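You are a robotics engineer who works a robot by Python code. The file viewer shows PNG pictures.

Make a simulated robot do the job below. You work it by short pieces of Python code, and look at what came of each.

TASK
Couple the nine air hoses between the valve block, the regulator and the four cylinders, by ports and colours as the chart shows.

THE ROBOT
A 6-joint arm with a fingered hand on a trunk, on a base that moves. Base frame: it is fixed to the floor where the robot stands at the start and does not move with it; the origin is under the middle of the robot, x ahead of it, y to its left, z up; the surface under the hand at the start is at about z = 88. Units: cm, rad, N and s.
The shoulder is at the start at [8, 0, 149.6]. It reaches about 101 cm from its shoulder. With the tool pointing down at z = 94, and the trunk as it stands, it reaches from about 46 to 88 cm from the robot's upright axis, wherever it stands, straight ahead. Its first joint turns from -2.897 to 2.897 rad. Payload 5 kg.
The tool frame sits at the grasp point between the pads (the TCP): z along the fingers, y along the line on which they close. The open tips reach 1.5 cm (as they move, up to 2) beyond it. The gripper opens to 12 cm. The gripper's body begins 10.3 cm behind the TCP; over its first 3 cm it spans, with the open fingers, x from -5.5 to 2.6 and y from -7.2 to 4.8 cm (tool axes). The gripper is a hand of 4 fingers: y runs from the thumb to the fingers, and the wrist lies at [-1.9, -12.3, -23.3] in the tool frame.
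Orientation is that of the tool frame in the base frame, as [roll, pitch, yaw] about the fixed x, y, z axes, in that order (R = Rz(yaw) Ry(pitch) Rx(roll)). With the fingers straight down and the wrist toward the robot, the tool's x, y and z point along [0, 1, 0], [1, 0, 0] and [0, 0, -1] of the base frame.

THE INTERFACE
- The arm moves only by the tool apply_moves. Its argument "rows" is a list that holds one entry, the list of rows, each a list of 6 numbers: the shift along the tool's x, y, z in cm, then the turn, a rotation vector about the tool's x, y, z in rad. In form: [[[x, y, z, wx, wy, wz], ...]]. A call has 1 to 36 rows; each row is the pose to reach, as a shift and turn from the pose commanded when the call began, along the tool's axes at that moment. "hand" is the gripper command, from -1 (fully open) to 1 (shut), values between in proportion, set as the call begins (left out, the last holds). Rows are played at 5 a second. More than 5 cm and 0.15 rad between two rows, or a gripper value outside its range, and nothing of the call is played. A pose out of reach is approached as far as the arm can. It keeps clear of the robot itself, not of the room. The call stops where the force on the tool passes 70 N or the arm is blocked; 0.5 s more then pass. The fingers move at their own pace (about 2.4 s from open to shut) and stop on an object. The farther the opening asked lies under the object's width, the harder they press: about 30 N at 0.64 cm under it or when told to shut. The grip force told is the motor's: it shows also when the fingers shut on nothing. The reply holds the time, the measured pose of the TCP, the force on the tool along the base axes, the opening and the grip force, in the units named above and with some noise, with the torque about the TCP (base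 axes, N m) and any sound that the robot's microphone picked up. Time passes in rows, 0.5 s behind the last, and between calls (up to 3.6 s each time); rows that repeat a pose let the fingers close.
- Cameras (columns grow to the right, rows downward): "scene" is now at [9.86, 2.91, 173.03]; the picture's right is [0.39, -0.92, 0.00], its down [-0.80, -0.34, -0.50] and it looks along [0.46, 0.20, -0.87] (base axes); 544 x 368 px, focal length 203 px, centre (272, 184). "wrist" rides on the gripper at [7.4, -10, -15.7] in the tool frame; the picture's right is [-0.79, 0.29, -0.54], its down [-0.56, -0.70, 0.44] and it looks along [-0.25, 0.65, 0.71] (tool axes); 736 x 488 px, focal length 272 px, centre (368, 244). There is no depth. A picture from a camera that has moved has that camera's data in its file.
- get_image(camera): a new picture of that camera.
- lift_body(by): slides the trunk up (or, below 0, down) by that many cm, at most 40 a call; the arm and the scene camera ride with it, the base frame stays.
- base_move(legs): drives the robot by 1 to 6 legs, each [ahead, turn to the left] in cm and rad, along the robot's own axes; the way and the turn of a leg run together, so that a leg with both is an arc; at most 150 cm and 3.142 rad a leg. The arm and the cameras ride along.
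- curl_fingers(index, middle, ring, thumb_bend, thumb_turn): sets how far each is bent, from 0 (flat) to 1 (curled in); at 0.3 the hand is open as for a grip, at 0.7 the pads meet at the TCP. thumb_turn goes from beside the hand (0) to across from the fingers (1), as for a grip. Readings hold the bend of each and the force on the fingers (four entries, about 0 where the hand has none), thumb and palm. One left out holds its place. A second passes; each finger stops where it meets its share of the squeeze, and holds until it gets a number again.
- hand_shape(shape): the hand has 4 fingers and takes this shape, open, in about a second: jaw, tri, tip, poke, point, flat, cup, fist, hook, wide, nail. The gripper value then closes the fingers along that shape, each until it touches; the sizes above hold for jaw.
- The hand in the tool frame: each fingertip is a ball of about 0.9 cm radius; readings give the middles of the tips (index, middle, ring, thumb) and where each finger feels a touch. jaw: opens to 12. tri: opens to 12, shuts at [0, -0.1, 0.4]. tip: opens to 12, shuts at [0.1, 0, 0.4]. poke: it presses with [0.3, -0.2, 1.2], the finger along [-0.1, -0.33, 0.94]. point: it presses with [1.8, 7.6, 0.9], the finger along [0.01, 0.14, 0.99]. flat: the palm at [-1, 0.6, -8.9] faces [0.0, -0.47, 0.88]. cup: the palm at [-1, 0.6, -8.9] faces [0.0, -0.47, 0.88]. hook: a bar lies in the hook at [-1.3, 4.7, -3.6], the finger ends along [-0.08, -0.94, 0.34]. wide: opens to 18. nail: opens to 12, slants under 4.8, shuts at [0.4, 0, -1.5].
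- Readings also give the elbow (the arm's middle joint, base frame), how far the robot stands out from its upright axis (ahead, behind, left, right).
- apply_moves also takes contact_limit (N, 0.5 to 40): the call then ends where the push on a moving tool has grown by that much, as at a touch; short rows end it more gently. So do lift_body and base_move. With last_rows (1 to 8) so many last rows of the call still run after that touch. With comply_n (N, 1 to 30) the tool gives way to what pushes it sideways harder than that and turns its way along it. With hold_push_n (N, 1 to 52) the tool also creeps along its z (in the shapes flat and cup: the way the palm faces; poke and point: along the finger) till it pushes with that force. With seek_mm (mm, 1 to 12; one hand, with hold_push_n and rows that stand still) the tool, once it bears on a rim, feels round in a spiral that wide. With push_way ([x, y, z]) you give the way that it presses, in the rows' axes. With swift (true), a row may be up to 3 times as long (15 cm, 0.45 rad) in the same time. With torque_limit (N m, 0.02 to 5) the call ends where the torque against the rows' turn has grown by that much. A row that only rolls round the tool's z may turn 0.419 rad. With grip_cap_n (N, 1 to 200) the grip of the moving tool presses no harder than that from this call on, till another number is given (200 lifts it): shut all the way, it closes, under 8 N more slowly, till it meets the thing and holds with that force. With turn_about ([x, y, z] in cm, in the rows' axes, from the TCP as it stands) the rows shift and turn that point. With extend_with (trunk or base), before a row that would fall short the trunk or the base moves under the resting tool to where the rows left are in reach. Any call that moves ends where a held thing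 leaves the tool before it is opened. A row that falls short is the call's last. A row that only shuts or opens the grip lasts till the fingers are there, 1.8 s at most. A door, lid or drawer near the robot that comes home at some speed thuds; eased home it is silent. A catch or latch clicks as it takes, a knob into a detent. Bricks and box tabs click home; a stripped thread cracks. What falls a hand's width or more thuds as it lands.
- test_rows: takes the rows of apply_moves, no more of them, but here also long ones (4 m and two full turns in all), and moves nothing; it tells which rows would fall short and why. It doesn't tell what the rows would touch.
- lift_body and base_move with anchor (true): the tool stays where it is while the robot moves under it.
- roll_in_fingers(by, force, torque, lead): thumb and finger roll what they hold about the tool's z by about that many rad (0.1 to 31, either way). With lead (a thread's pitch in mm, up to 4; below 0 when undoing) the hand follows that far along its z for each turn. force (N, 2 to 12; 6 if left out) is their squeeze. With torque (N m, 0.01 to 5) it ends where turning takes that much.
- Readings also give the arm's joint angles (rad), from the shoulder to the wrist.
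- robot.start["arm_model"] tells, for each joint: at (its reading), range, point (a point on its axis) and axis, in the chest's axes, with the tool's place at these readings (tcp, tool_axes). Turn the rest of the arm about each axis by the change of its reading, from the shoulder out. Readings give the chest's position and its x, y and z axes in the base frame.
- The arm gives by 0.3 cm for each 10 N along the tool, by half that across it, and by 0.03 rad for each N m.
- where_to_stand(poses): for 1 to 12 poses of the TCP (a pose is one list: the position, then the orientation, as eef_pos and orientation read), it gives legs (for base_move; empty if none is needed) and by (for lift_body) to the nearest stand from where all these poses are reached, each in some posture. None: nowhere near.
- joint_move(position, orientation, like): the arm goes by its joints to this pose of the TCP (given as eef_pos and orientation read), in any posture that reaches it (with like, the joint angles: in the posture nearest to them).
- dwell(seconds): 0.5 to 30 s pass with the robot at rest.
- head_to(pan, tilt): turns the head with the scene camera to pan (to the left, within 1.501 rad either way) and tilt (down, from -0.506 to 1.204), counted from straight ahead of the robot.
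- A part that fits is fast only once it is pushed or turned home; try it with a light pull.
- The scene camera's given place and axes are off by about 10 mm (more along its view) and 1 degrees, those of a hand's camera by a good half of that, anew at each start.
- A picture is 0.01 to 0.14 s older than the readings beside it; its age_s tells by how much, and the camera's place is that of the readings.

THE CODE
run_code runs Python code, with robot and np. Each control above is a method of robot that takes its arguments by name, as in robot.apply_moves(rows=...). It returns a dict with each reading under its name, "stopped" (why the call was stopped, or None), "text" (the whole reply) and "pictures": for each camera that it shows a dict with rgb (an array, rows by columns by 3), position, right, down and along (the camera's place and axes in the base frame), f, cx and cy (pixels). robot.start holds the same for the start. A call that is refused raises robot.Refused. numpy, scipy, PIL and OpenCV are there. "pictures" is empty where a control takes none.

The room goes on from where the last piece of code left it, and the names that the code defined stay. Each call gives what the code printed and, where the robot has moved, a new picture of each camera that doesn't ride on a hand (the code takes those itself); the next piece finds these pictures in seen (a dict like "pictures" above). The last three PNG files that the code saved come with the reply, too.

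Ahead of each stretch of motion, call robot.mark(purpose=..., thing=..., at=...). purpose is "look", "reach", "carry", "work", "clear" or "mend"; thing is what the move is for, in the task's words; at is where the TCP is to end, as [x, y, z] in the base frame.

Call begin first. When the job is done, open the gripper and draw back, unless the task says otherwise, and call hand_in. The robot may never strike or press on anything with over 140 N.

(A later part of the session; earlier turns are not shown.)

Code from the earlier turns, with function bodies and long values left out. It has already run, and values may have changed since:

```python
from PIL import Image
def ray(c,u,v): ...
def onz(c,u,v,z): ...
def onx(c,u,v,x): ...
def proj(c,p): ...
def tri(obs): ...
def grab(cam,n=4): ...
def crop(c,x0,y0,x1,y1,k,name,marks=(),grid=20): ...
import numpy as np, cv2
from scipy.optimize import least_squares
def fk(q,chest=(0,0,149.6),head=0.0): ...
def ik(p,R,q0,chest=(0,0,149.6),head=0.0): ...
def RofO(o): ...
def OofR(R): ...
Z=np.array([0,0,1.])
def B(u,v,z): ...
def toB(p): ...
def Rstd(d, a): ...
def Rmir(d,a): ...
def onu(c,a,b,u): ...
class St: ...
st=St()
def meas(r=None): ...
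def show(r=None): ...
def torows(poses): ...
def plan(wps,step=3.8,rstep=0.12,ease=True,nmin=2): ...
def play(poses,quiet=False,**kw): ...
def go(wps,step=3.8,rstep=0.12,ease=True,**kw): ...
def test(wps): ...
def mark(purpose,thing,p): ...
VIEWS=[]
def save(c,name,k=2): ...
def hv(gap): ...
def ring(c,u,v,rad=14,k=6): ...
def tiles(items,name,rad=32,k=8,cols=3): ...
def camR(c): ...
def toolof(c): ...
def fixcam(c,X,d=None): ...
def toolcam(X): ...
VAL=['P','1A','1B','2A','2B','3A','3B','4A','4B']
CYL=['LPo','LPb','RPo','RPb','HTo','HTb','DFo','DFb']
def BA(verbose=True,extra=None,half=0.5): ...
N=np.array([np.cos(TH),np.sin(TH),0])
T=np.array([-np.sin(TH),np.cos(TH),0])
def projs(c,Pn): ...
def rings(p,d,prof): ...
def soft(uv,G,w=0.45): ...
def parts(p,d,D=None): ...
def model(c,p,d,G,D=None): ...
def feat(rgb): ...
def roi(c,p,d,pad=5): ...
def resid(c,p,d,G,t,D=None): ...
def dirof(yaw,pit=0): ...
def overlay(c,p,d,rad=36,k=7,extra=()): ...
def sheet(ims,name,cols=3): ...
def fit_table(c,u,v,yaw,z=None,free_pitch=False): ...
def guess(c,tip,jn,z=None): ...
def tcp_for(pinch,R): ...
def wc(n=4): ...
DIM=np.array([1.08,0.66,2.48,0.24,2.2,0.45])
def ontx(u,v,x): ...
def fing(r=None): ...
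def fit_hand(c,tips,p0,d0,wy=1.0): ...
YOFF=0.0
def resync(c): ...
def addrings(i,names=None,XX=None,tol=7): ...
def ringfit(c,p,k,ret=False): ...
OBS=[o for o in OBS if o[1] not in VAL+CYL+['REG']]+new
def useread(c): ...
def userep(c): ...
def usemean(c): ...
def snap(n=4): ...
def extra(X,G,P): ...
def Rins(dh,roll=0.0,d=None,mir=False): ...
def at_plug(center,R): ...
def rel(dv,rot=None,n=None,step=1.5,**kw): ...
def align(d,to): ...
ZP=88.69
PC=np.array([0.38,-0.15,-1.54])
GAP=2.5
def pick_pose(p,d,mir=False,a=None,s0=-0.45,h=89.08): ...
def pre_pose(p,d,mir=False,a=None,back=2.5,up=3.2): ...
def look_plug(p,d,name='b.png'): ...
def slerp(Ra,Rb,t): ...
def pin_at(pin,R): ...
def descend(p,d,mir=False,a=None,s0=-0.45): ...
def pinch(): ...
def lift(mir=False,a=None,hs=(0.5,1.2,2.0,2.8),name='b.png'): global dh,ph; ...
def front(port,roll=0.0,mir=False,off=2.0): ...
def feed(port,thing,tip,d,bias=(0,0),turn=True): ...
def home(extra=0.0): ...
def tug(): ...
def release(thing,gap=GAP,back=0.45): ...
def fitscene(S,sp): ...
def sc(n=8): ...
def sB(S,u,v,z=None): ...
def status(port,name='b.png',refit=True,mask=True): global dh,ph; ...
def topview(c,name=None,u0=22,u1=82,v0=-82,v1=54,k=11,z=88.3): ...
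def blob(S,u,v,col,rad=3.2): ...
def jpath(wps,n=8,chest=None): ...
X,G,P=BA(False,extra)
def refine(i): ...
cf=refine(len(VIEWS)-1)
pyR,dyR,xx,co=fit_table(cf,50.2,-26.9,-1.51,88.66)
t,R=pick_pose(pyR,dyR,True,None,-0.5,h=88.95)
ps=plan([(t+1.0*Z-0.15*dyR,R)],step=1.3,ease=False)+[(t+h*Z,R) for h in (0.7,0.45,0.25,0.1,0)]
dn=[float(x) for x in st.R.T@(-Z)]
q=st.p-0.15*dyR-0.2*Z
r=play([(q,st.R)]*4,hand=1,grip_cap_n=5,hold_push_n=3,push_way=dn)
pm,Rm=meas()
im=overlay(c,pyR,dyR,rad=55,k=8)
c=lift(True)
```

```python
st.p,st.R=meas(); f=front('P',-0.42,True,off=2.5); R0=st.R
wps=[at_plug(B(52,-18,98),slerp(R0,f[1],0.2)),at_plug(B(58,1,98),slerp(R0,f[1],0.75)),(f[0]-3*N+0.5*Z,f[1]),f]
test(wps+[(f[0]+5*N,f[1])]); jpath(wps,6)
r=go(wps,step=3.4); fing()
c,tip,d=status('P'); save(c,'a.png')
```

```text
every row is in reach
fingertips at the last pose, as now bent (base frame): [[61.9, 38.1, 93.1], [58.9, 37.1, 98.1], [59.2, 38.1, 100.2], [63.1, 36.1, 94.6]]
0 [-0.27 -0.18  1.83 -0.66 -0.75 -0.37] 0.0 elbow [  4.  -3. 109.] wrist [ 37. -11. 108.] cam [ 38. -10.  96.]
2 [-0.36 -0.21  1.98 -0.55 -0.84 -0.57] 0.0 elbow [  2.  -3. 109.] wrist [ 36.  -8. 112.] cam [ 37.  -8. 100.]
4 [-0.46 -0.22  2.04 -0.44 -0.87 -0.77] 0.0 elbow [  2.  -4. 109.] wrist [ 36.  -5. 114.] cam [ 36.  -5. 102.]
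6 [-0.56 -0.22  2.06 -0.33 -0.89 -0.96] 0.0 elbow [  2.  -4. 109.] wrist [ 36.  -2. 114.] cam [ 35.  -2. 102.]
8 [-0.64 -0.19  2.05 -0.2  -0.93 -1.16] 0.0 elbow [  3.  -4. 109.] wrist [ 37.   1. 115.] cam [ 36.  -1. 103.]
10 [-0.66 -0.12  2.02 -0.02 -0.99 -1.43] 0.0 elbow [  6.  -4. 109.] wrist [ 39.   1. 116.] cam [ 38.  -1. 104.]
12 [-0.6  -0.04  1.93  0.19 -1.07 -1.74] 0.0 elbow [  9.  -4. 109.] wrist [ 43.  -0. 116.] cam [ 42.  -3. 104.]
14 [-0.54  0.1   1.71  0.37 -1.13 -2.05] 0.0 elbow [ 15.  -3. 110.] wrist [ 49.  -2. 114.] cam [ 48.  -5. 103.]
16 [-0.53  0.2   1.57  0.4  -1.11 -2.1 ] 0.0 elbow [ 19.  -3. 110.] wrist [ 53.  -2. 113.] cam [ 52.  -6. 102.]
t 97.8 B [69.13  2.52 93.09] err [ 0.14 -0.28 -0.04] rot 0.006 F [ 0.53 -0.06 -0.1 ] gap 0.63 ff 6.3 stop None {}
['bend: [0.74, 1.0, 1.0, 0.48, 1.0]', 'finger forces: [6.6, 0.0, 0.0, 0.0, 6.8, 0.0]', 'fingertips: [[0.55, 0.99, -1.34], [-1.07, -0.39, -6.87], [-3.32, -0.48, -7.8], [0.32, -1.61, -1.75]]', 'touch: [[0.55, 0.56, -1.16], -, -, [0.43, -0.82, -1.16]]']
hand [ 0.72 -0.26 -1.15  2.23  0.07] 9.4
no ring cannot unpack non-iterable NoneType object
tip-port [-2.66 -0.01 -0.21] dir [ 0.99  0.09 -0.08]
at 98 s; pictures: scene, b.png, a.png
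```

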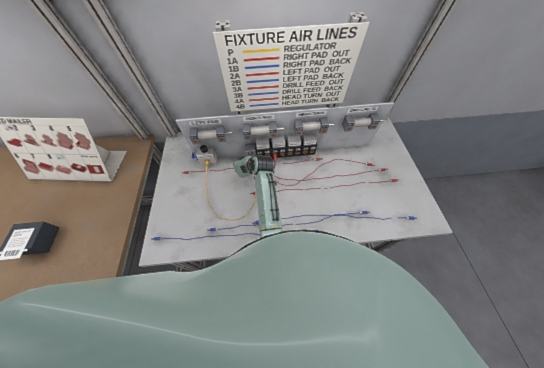

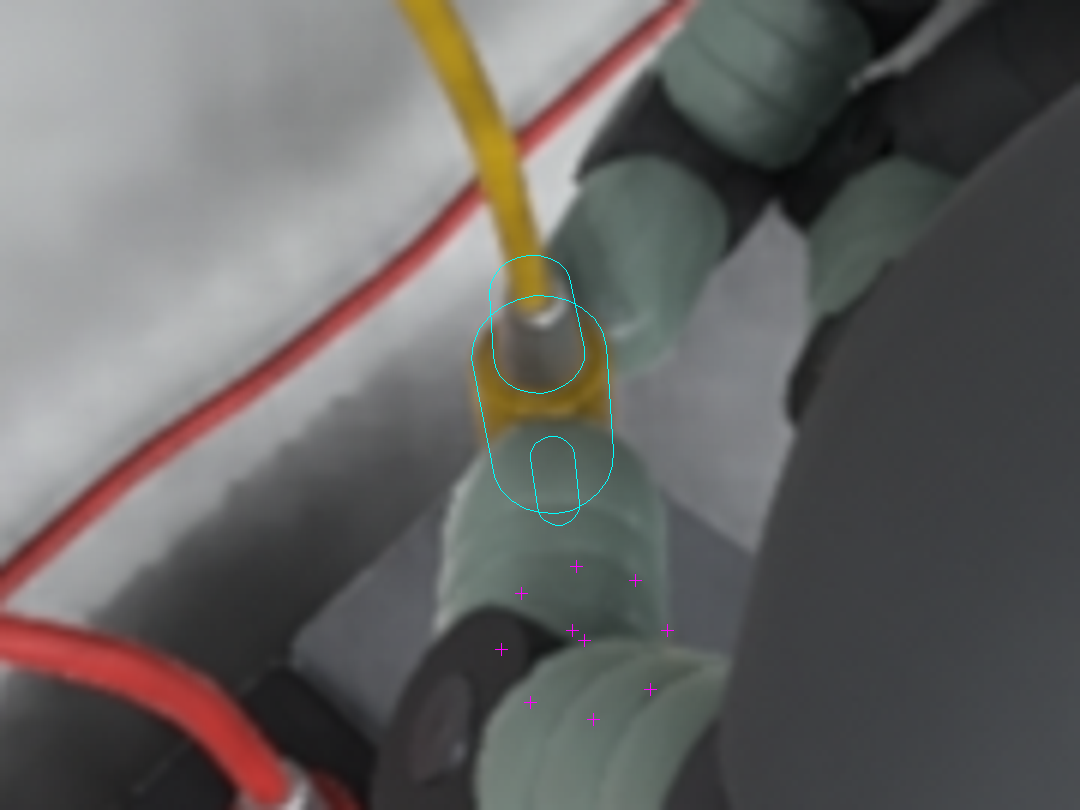

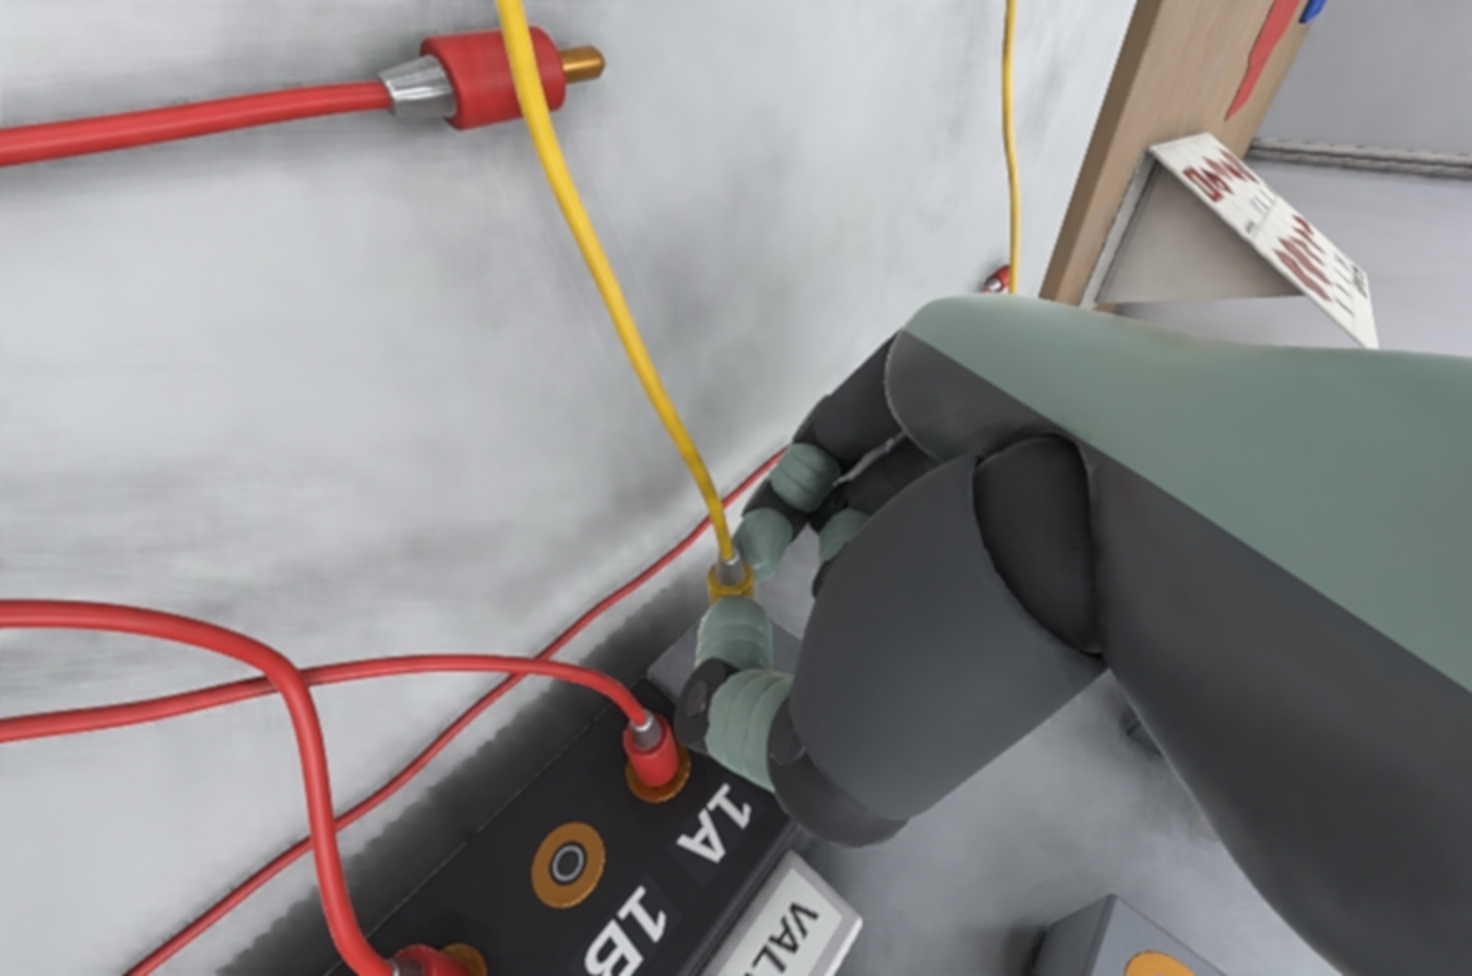

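```python
def parts(p,d,D=None):
    h,rb,tp,rs,jn,rf=DIM if D is None else D
    return (rings(p,d,[(-h,rb),(h,rb)]),rings(p,d,[(h,rs),(tp-rs,rs),(tp-rs*.3,rs*.71),(tp,rs*.1)]),rings(p,d,[(-jn,0.25),(-h,rf)]))
def fit_mir(c,tips,p0,pitch0,wp=20):
    k=dict(toolcam(X)); k['rgb']=c['rgb']; tips=np.array(tips); y0=(tips[0,1]+tips[3,1])/2+YOFF
    def pd(x):
        d=np.array([np.cos(x[3])*np.cos(x[4]),np.sin(x[4]),np.sin(x[3])*np.cos(x[4])]); return x[:3],d
    x=np.r_[p0,pitch0,-0.045]
    for pad in (6,3,2.5):
        G,t=roi(k,*pd(x),pad)
        s=least_squares(lambda y:np.r_[resid(k,*pd(y),G,t),(y[1]-y0)*150,(y[4]+0.045)*100,(y[3]-pitch0)*wp],x,x_scale=0.05,loss='soft_l1',f_scale=0.3); x=s.x
    return (*pd(x),x,s.cost,k)
ims=[]
for cc in (VIEWS[-2],VIEWS[-1]):
    for wp in (20,1):
        a_,b_,xh,co,k=fit_mir(cc,st.r['fingertips'],np.array([0.46,-0.26,-0.95]),np.pi-0.92,wp); print(xh,round(co,1),'tip',a_+b_*DIM[2])
        if wp==20: ims.append(overlay(k,a_,b_,rad=32,k=12)); ph,dh=a_,b_
i=len(VIEWS)-1; print(addrings(i)); cf=refine(i)
sheet(ims,'b.png')
def tool_from(cf):
    tcm=toolcam(X); R=camR(cf)@camR(tcm).T; return cf['position']-R@tcm['position'],R
for nm,(tp,tR) in dict(raw=toolof(c),ref=tool_from(cf)).items(): print(nm,toB(tp+tR@(ph+dh*DIM[2])-P['P']),toB(tR@dh))
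```

```text
[ 0.46 -0.26 -0.94  2.26 -0.04] 6.6 tip [-1.11 -0.37  0.97]
[ 0.46 -0.26 -0.94  2.26 -0.05] 6.5 tip [-1.12 -0.37  0.96]
[ 0.56 -0.26 -0.95  2.27 -0.04] 10.1 tip [-1.02 -0.37  0.95]
[ 0.56 -0.26 -0.95  2.27 -0.04] 9.9 tip [-1.03 -0.37  0.94]
[('1B', [0.54, 1.16])]
dpose [-0.02  0.01 -0.05] [0.0007, -0.0003, 0.0004]
raw [-2.39 -0.21 -0.01] [1.   0.   0.01]
ref [-2.42 -0.2  -0.07] [1. 0. 0.]
at 98 s; pictures: b.png
```

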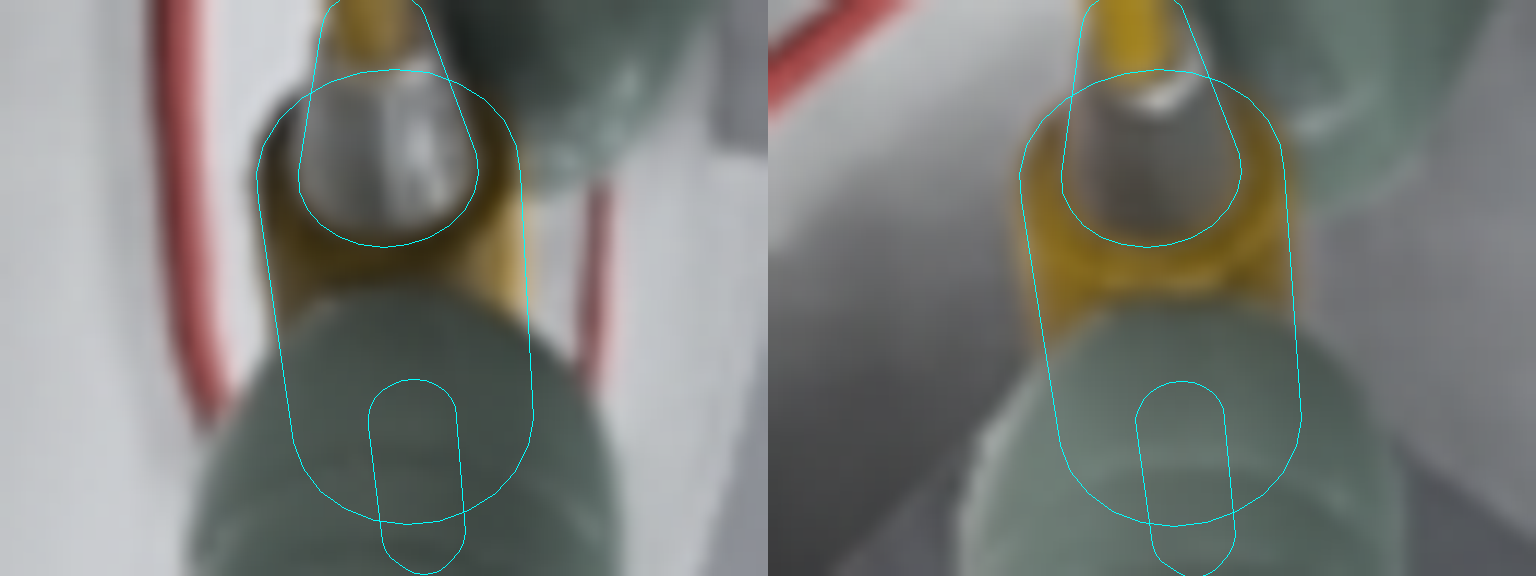

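```python
tp,tR=tool_from(cf); tip=tp+tR@(ph+dh*DIM[2]); d=tR@dh
dep=feed('P','yellow hose into port P',tip,d); fing(); print('moment',toB(st.r['moment']))
c,tip,d=status('P',refit=False)
```

```text
t 100.5 B [72.16  2.75 93.04] err [0. 0. 0.] rot 0.000 F [-1.   -0.37  0.  ] gap 0.48 ff 8.5 stop stopped in row 9: the force on the tool changed by as much as was asked; the commanded pose now lies on the row's line, as far along as the tool got {}
depth 0.62
['bend: [0.75, 1.0, 1.0, 0.48, 1.0]', 'finger forces: [6.3, 0.0, 0.0, 0.0, 6.8, 0.0]', 'fingertips: [[0.48, 0.97, -1.39], [-1.07, -0.39, -6.87], [-3.32, -0.48, -7.8], [0.4, -1.46, -1.71]]', 'touch: [[0.98, 0.57, -0.63], -, -, [0.82, -0.87, -0.63]]']
moment [-0.    0.01 -0.02]
tip-port [ 0.68  0.03 -0.06] dir [ 1.  0. -0.]
at 100 s; pictures: scene, b.png
```

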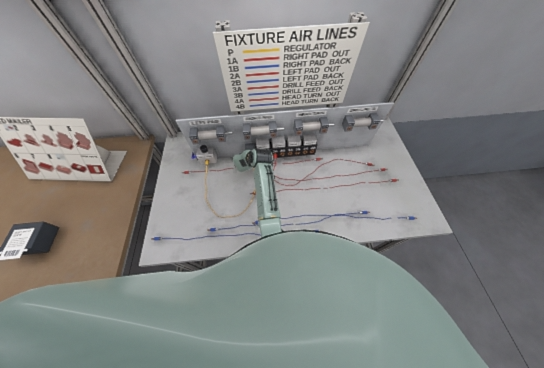

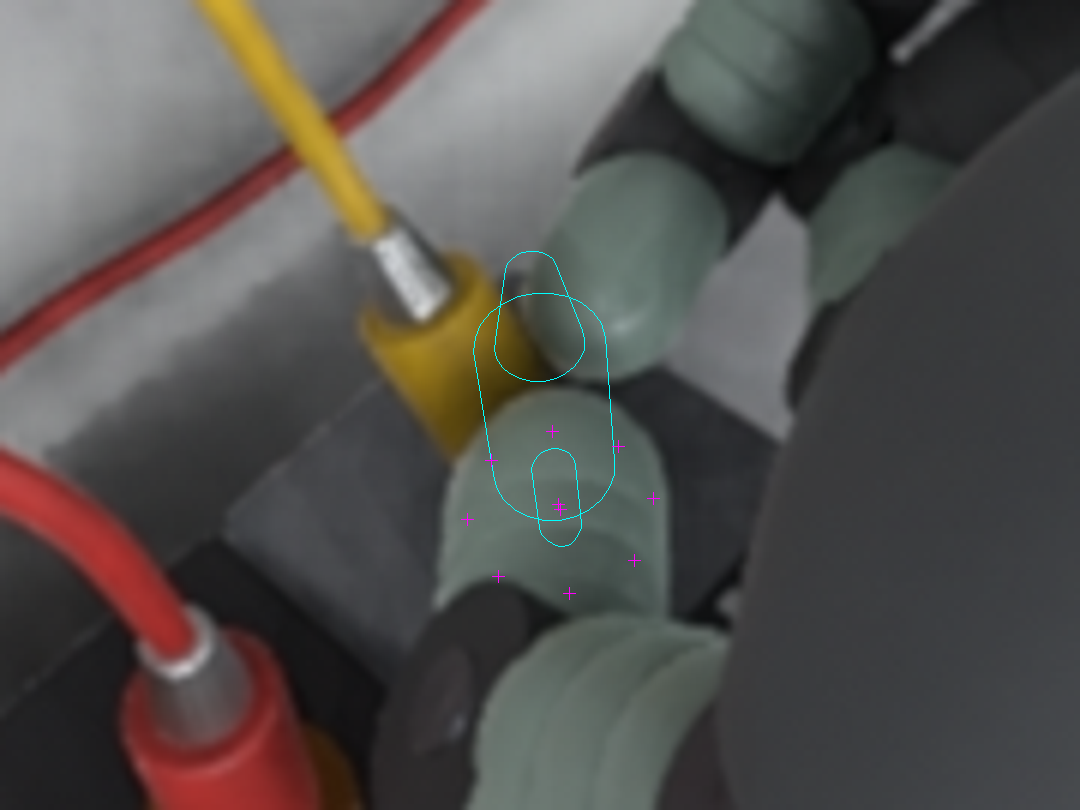

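```python
def fit_free(c,tips,x0,wy=100,wyaw=20,pads=(8,4,2.5)):
    k=dict(toolcam(X)); k['rgb']=c['rgb']; tips=np.array(tips); y0=(tips[0,1]+tips[3,1])/2+YOFF
    def pd(x):
        d=np.array([np.cos(x[3])*np.cos(x[4]),np.sin(x[4]),np.sin(x[3])*np.cos(x[4])]); return x[:3],d
    x=np.array(x0,float)
    for pad in pads:
        G,t=roi(k,*pd(x),pad)
        s=least_squares(lambda y:np.r_[resid(k,*pd(y),G,t),(y[1]-y0)*wy,(y[4]-x0[4])*wyaw],x,x_scale=0.05,loss='soft_l1',f_scale=0.3); x=s.x
    return (*pd(x),x,s.cost,k)
i=len(VIEWS)-1; print(addrings(i)); cf=refine(i); tp,tR=tool_from(cf); ims=[]
for wyaw in (30,3):
    a_,b_,xh,co,k=fit_free(c,st.r['fingertips'],[1.1,-0.2,-0.6,2.75,-0.04],wyaw=wyaw); print(xh,co,'tip-port',toB(tp+tR@(a_+b_*DIM[2])-P['P']),'centre',toB(tp+tR@a_-P['P']),'dir',toB(tR@b_))
    ims.append(overlay(k,a_,b_,rad=40,k=10))
sheet(ims,'b.png'); print('pinch',toB(tp+tR@PC-P['P']))
for cc,nm in ((c,'a.png'),): save(cc,nm)
```

```text
[('1B', [-1.05, 0.71])]
dpose [0.01 0.04 0.01] [0.0003, 0.0005, -0.0002]
[ 1.47 -0.2  -0.68  2.64 -0.04] 11.372111506083932 tip-port [ 0.13  0.14 -0.03] centre [-2.17 -0.24 -0.87] dir [0.93 0.15 0.34]
[ 1.45 -0.2  -0.66  2.66 -0.06] 11.361808022166093 tip-port [0.14 0.12 0.03] centre [-2.14 -0.23 -0.86] dir [0.92 0.14 0.36]
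pinch [-2.14  0.38  0.38]
at 100 s; pictures: b.png, a.png
```

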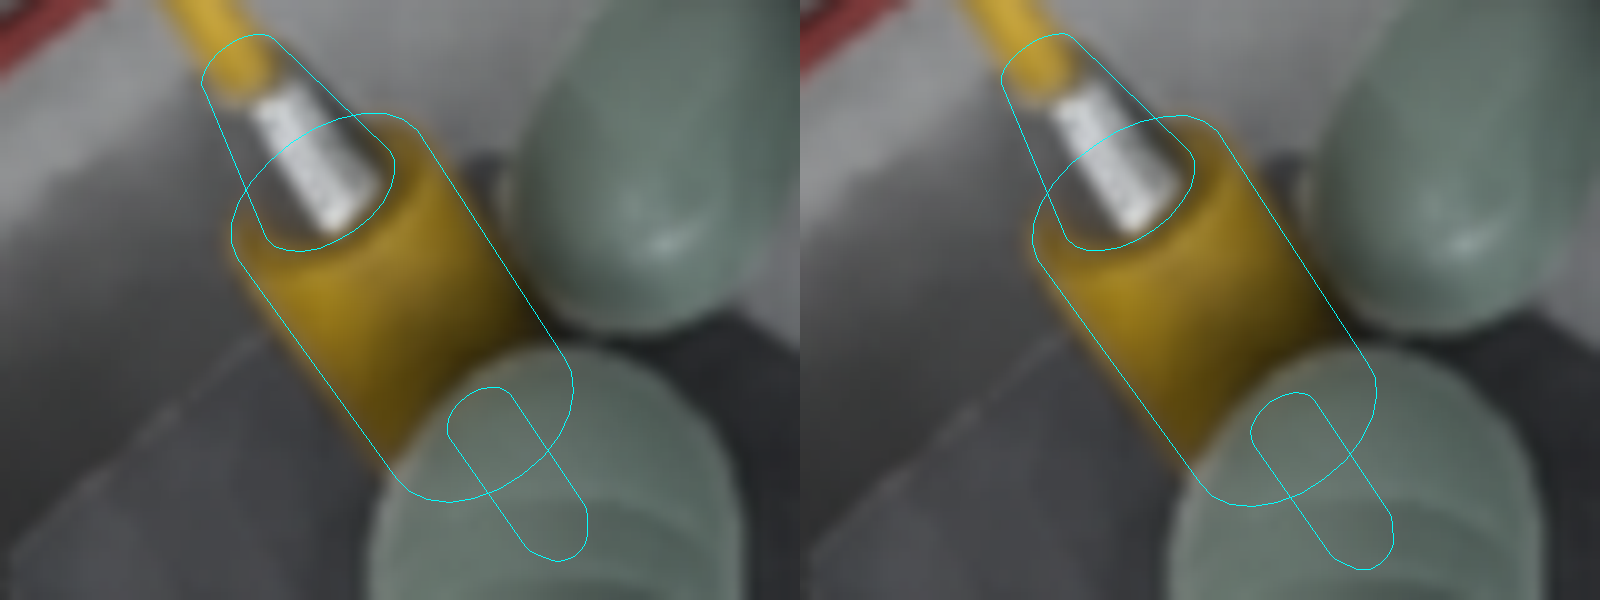

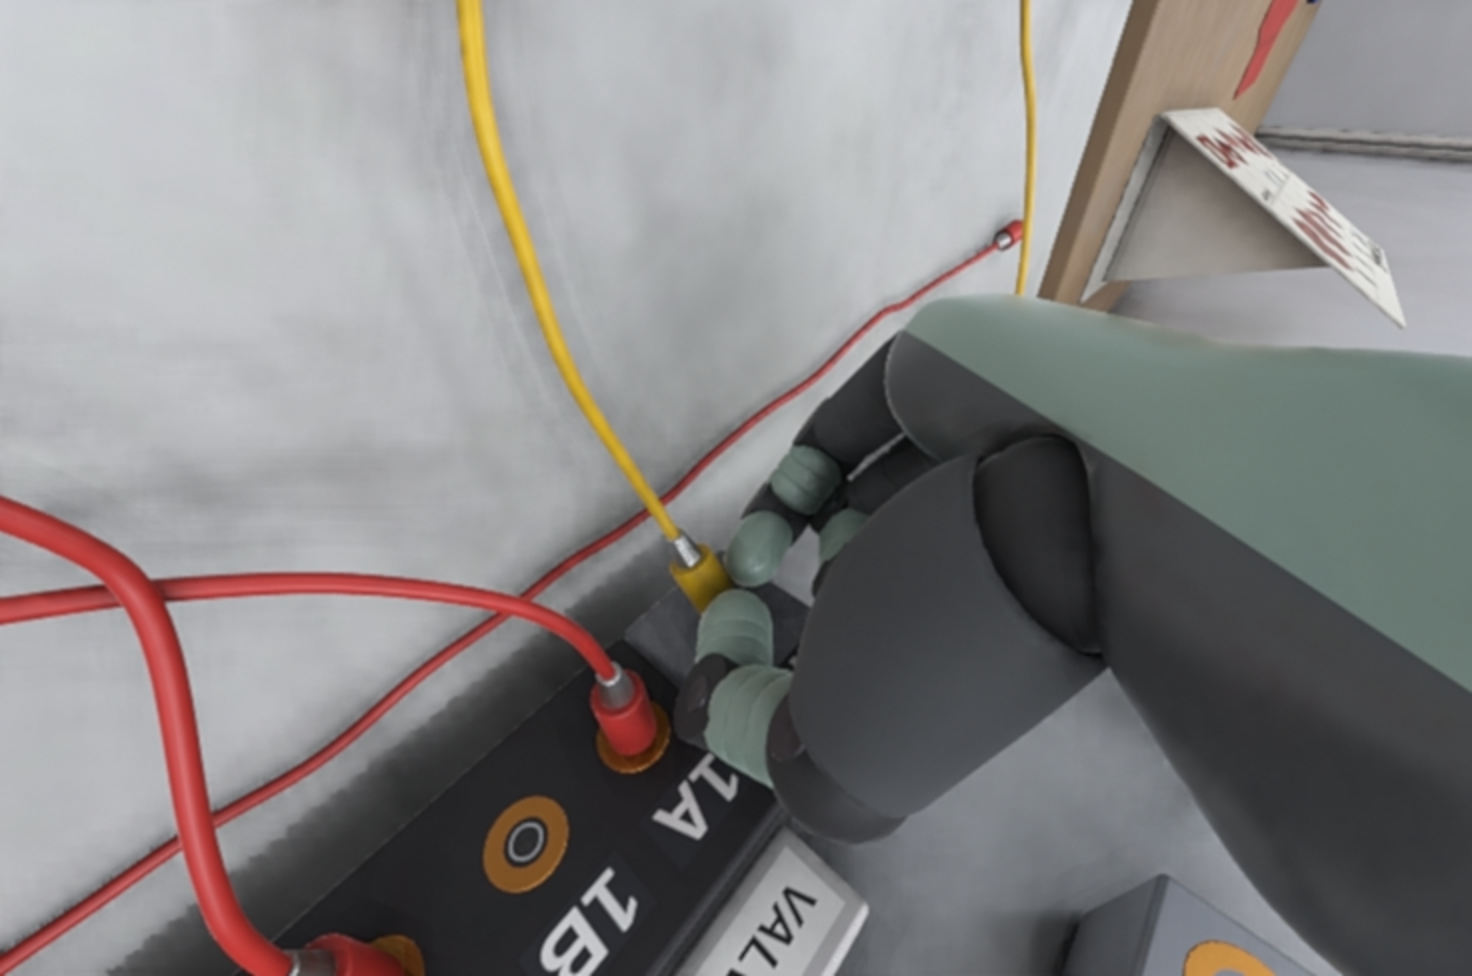

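```python
a_,b_,xh,co,k=fit_free(c,st.r['fingertips'],[1.1,-0.2,-0.6,2.75,-0.04],wyaw=30)
C=tp+tR@np.array([0.9,-0.18,-0.63]); Sx=tp+tR@(a_+b_*(DIM[2]-0.24)); L=np.linalg.norm(Sx-C); d0=(Sx-C)/L; print(toB(C-P['P']),toB(Sx-P['P']),L,toB(d0))
st.p,st.R=meas(); p0=st.p.copy(); ps=[]
for s in (0.25,0.5,0.75,1.0):
    dd=d0*(1-s)+N*s; dd/=np.linalg.norm(dd); ps.append((p0+(Sx-dd*(L-0.1-0.1*s))-C,st.R))
print([toB(p-p0) for p,_ in ps])
mark('mend','yellow hose into port P',ps[-1][0])
r=play(ps); fing()
c=snap(); i=len(VIEWS)-1; print(addrings(i)); cf=refine(i); tp,tR=tool_from(cf)
a_,b_,xh,co,k=fit_free(c,st.r['fingertips'],[1.3,-0.2,-0.9,2.4,-0.04],wyaw=30); print(xh,co,'tip-port',toB(tp+tR@(a_+b_*DIM[2])-P['P']),'centre',toB(tp+tR@a_-P['P']),'dir',toB(tR@b_))
sheet([overlay(k,a_,b_,rad=50,k=10)],'b.png')
```

```text
[-1.77 -0.04 -0.51] [-0.09  0.1  -0.12] 1.7300248987116633 [0.97 0.08 0.23]
[array([0.1 , 0.04, 0.12]), array([0.11, 0.08, 0.21]), array([0.13, 0.11, 0.3 ]), array([0.15, 0.14, 0.39])]
t 101.5 B [72.44  2.91 93.44] err [0. 0. 0.] rot 0.000 F [0.27 0.08 0.7 ] gap 0.0 ff 5.4 stop stopped in row 4: the held thing left the tool; the commanded pose is now the measured one {}
['bend: [0.75, 0.93, 0.95, 0.53, 1.0]', 'finger forces: [0.0, 0.1, 0.0, 0.0, 0.1, 0.1]', 'fingertips: [[0.58, 0.64, -1.43], [-1.13, -0.36, -5.55], [-3.28, -0.74, -6.63], [0.28, -0.91, -1.7]]']
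[('1B', [0.2, 1.99])]
dpose [-0.02  0.03 -0.06] [0.0009, -0.0001, 0.0004]
[-1.04 -0.09  0.6   2.17 -0.04] 2.597921877622866e-16 tip-port [3.11 0.51 0.03] centre [0.64 0.59 0.26] dir [ 1.   -0.04 -0.09]
at 102 s; pictures: scene, b.png
```

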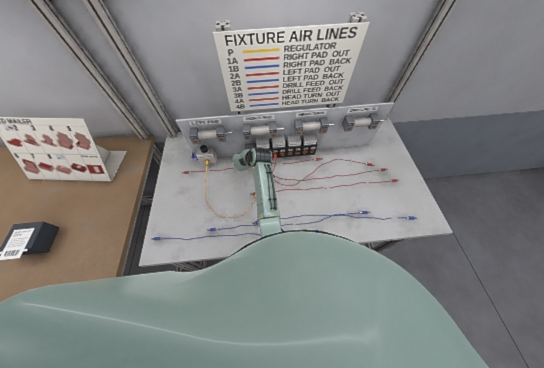

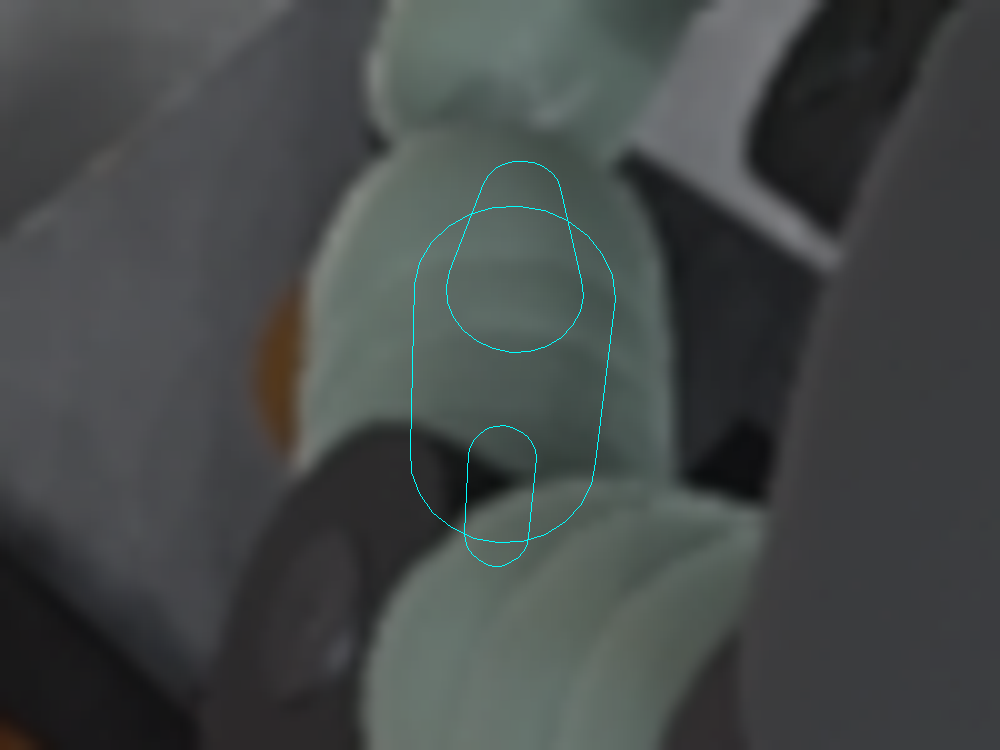

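```python
st.p,st.R=meas()
mark('mend','right end of the yellow hose',st.p-7*N+5*Z+2*T)
r=go([(st.p-7*N+5*Z+2*T,st.R)],hand=hv(GAP),step=3)
c=wc(); save(c,'a.png'); S=sc(); sheet([topview(S),topview(c,u0=45,u1=80,v0=-30,v1=40,k=18)],'c.png',cols=1)
```

```text
t 103.0 B [65.36  4.75 98.16] err [-0.08 -0.16 -0.28] rot 0.002 F [-0.23 -0.22 -0.7 ] gap 2.51 ff 0.1 stop None {}
at 103 s; pictures: scene, a.png, c.png
```

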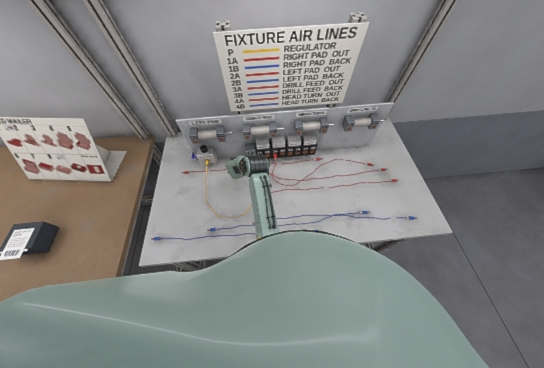

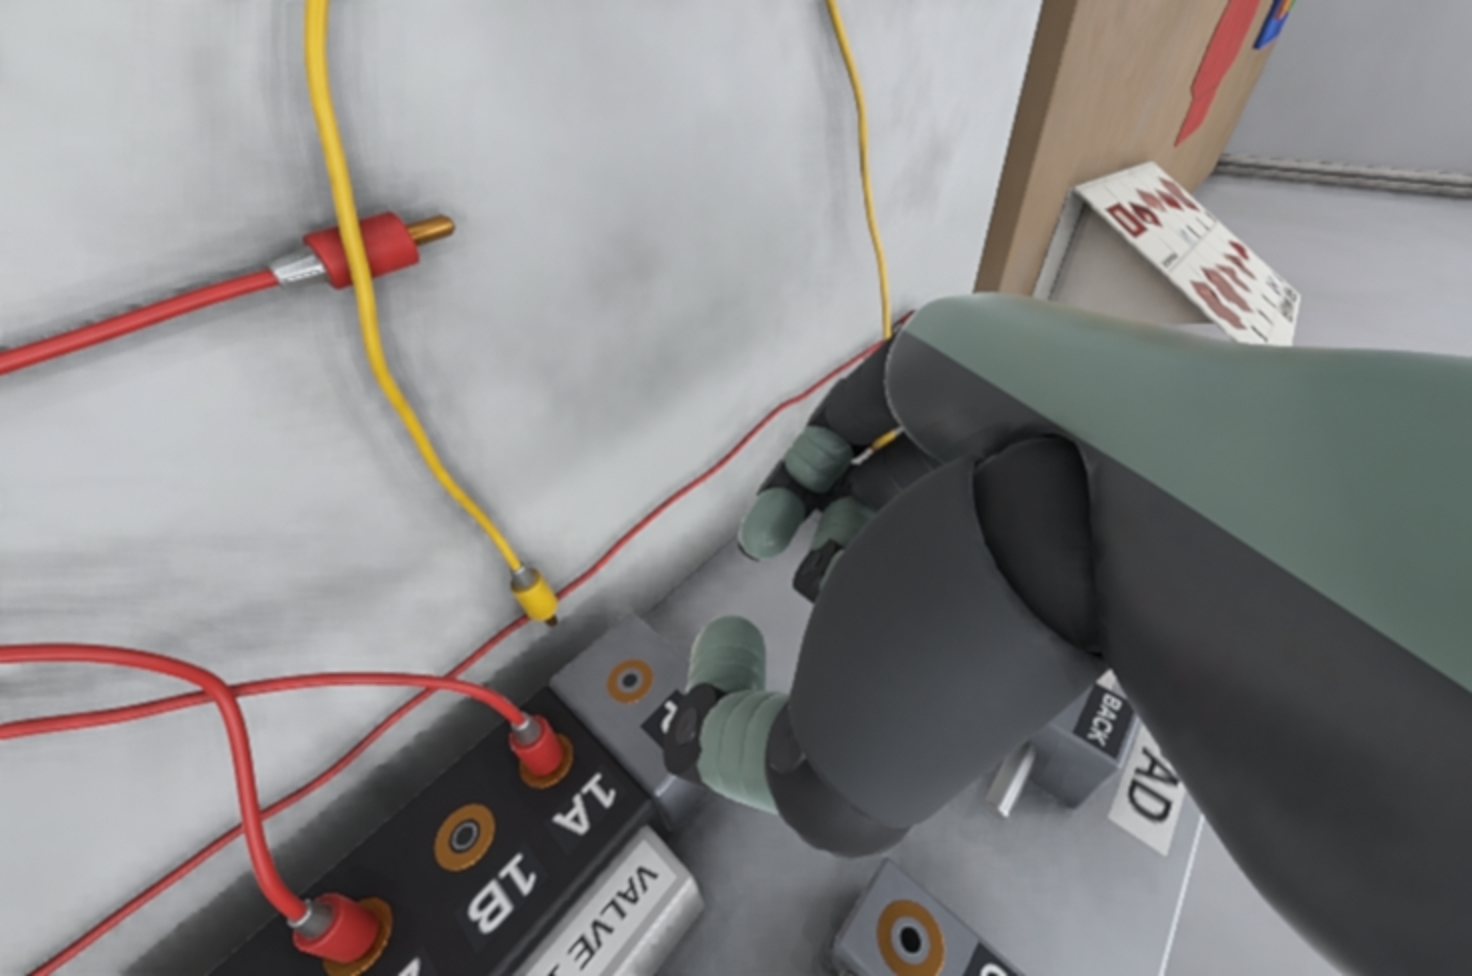

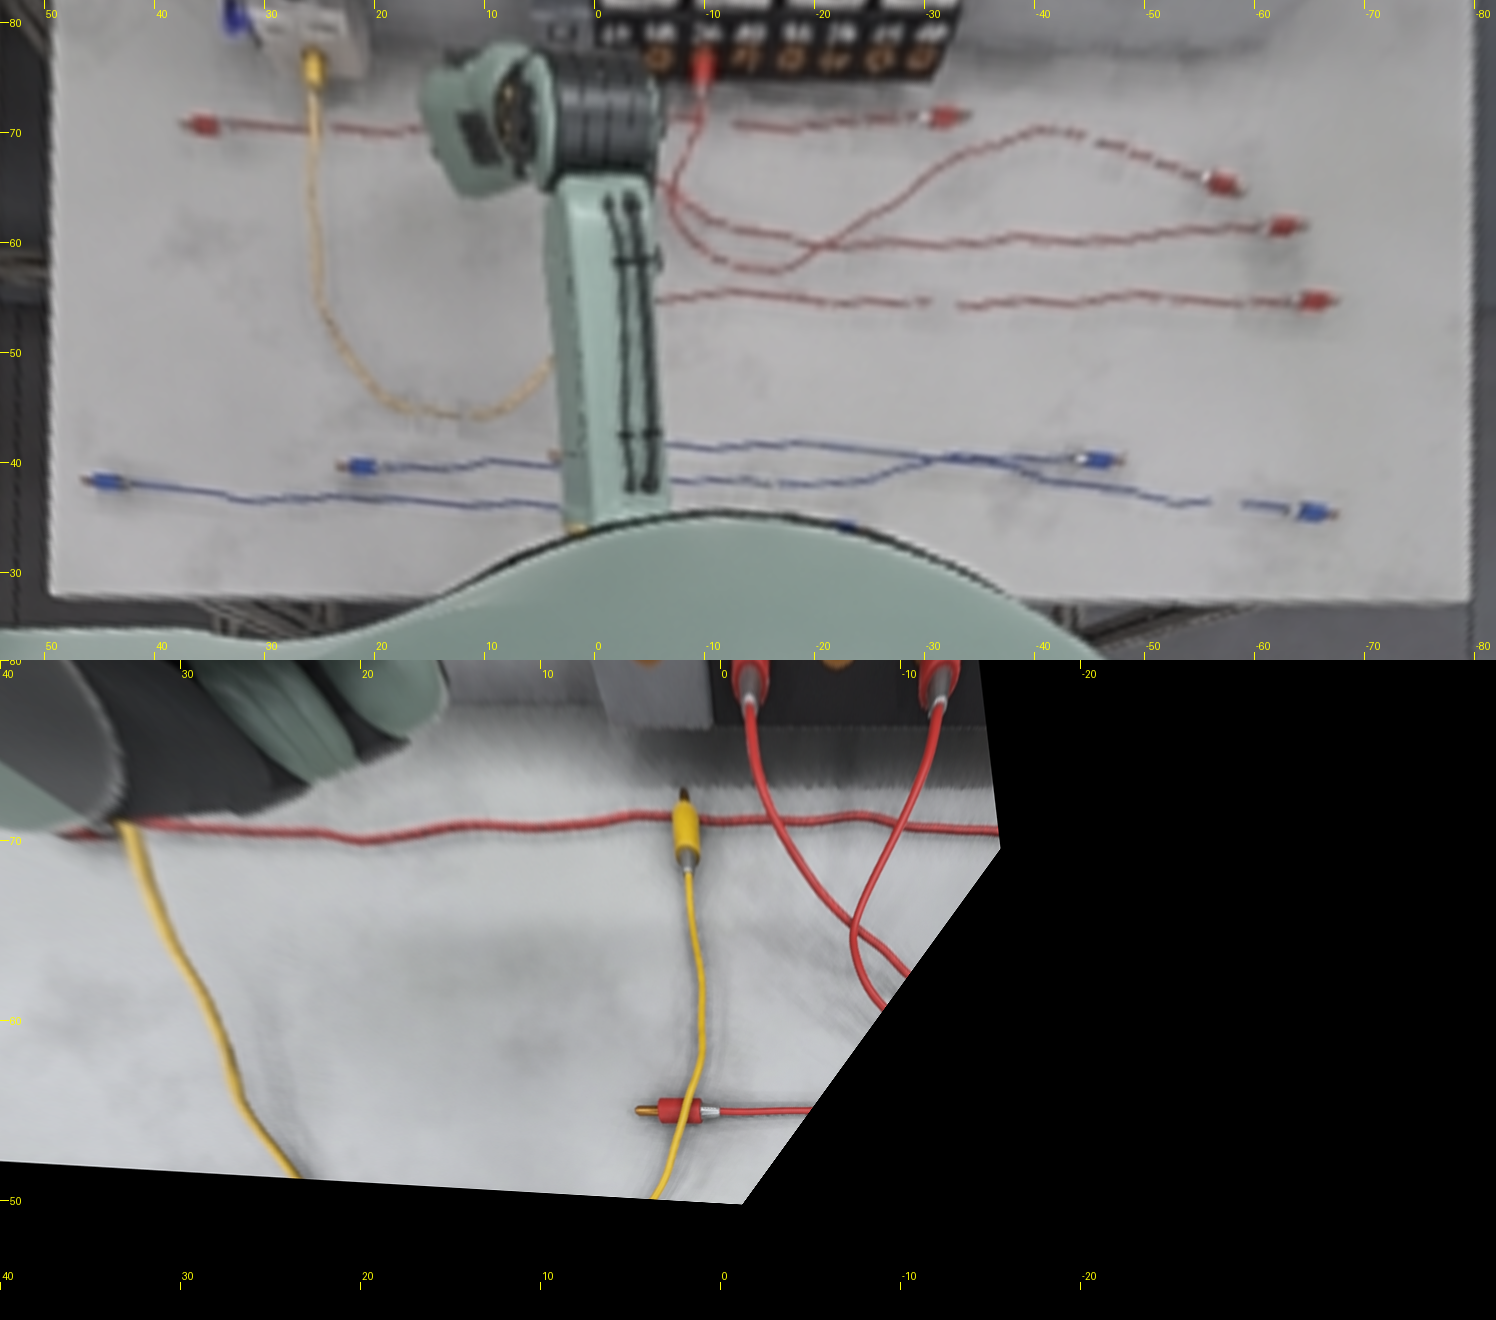

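```python
i=len(VIEWS)-1; print(addrings(i)); cf=refine(i)
pp,dd,xx,co=fit_table(cf,*guess(cf,(276,310),(258,283)),free_pitch=True); print(xx,co); im0=overlay(cf,pp,dd)
dg=dirof(xx[2]-0.42)
t,R=pick_pose(pp-0.35*dd,dg,True,None,0.0,h=89.15); st.p,st.R=meas()
ps=plan([(t+3.5*Z-1.5*dg+0.4*T,R),(t+1.0*Z-0.1*dg,R)],step=2.2)+[(t+h*Z,R) for h in (0.6,0.3,0.1,0)]
r=play(ps,hand=hv(2.9),contact_limit=3); fing(); pm,Rm=meas(); print('pinch',toB(pm+Rm@PC))
c=wc(); save(c,'a.png'); sheet([im0,overlay(c,pp,dd,rad=60,k=8)],'b.png')
```

```text
[('P', [-0.95, -0.3]), ('1B', [-0.79, -0.66])]
dpose [-0.01  0.01  0.06] [-0.0004, 0.0008, -0.0005]
[69.89  1.83  0.04  0.03] 11.060225884518243
t 108.5 B [71.01  1.51 88.87] err [0.05 0.09 0.35] rot 0.005 F [-0.1  -0.18  0.  ] gap 2.91 ff 0.1 stop None {}
['bend: [0.71, 0.93, 0.95, 0.48, 1.0]', 'finger forces: [0.0, 0.0, 0.0, 0.0, 0.0, 0.0]', 'fingertips: [[0.45, 2.44, -1.51], [-1.13, -0.36, -5.55], [-3.34, -0.81, -6.56], [0.26, -2.48, -1.69]]']
pinch [69.6   1.91 89.5 ]
at 108 s; pictures: scene, a.png, b.png
```

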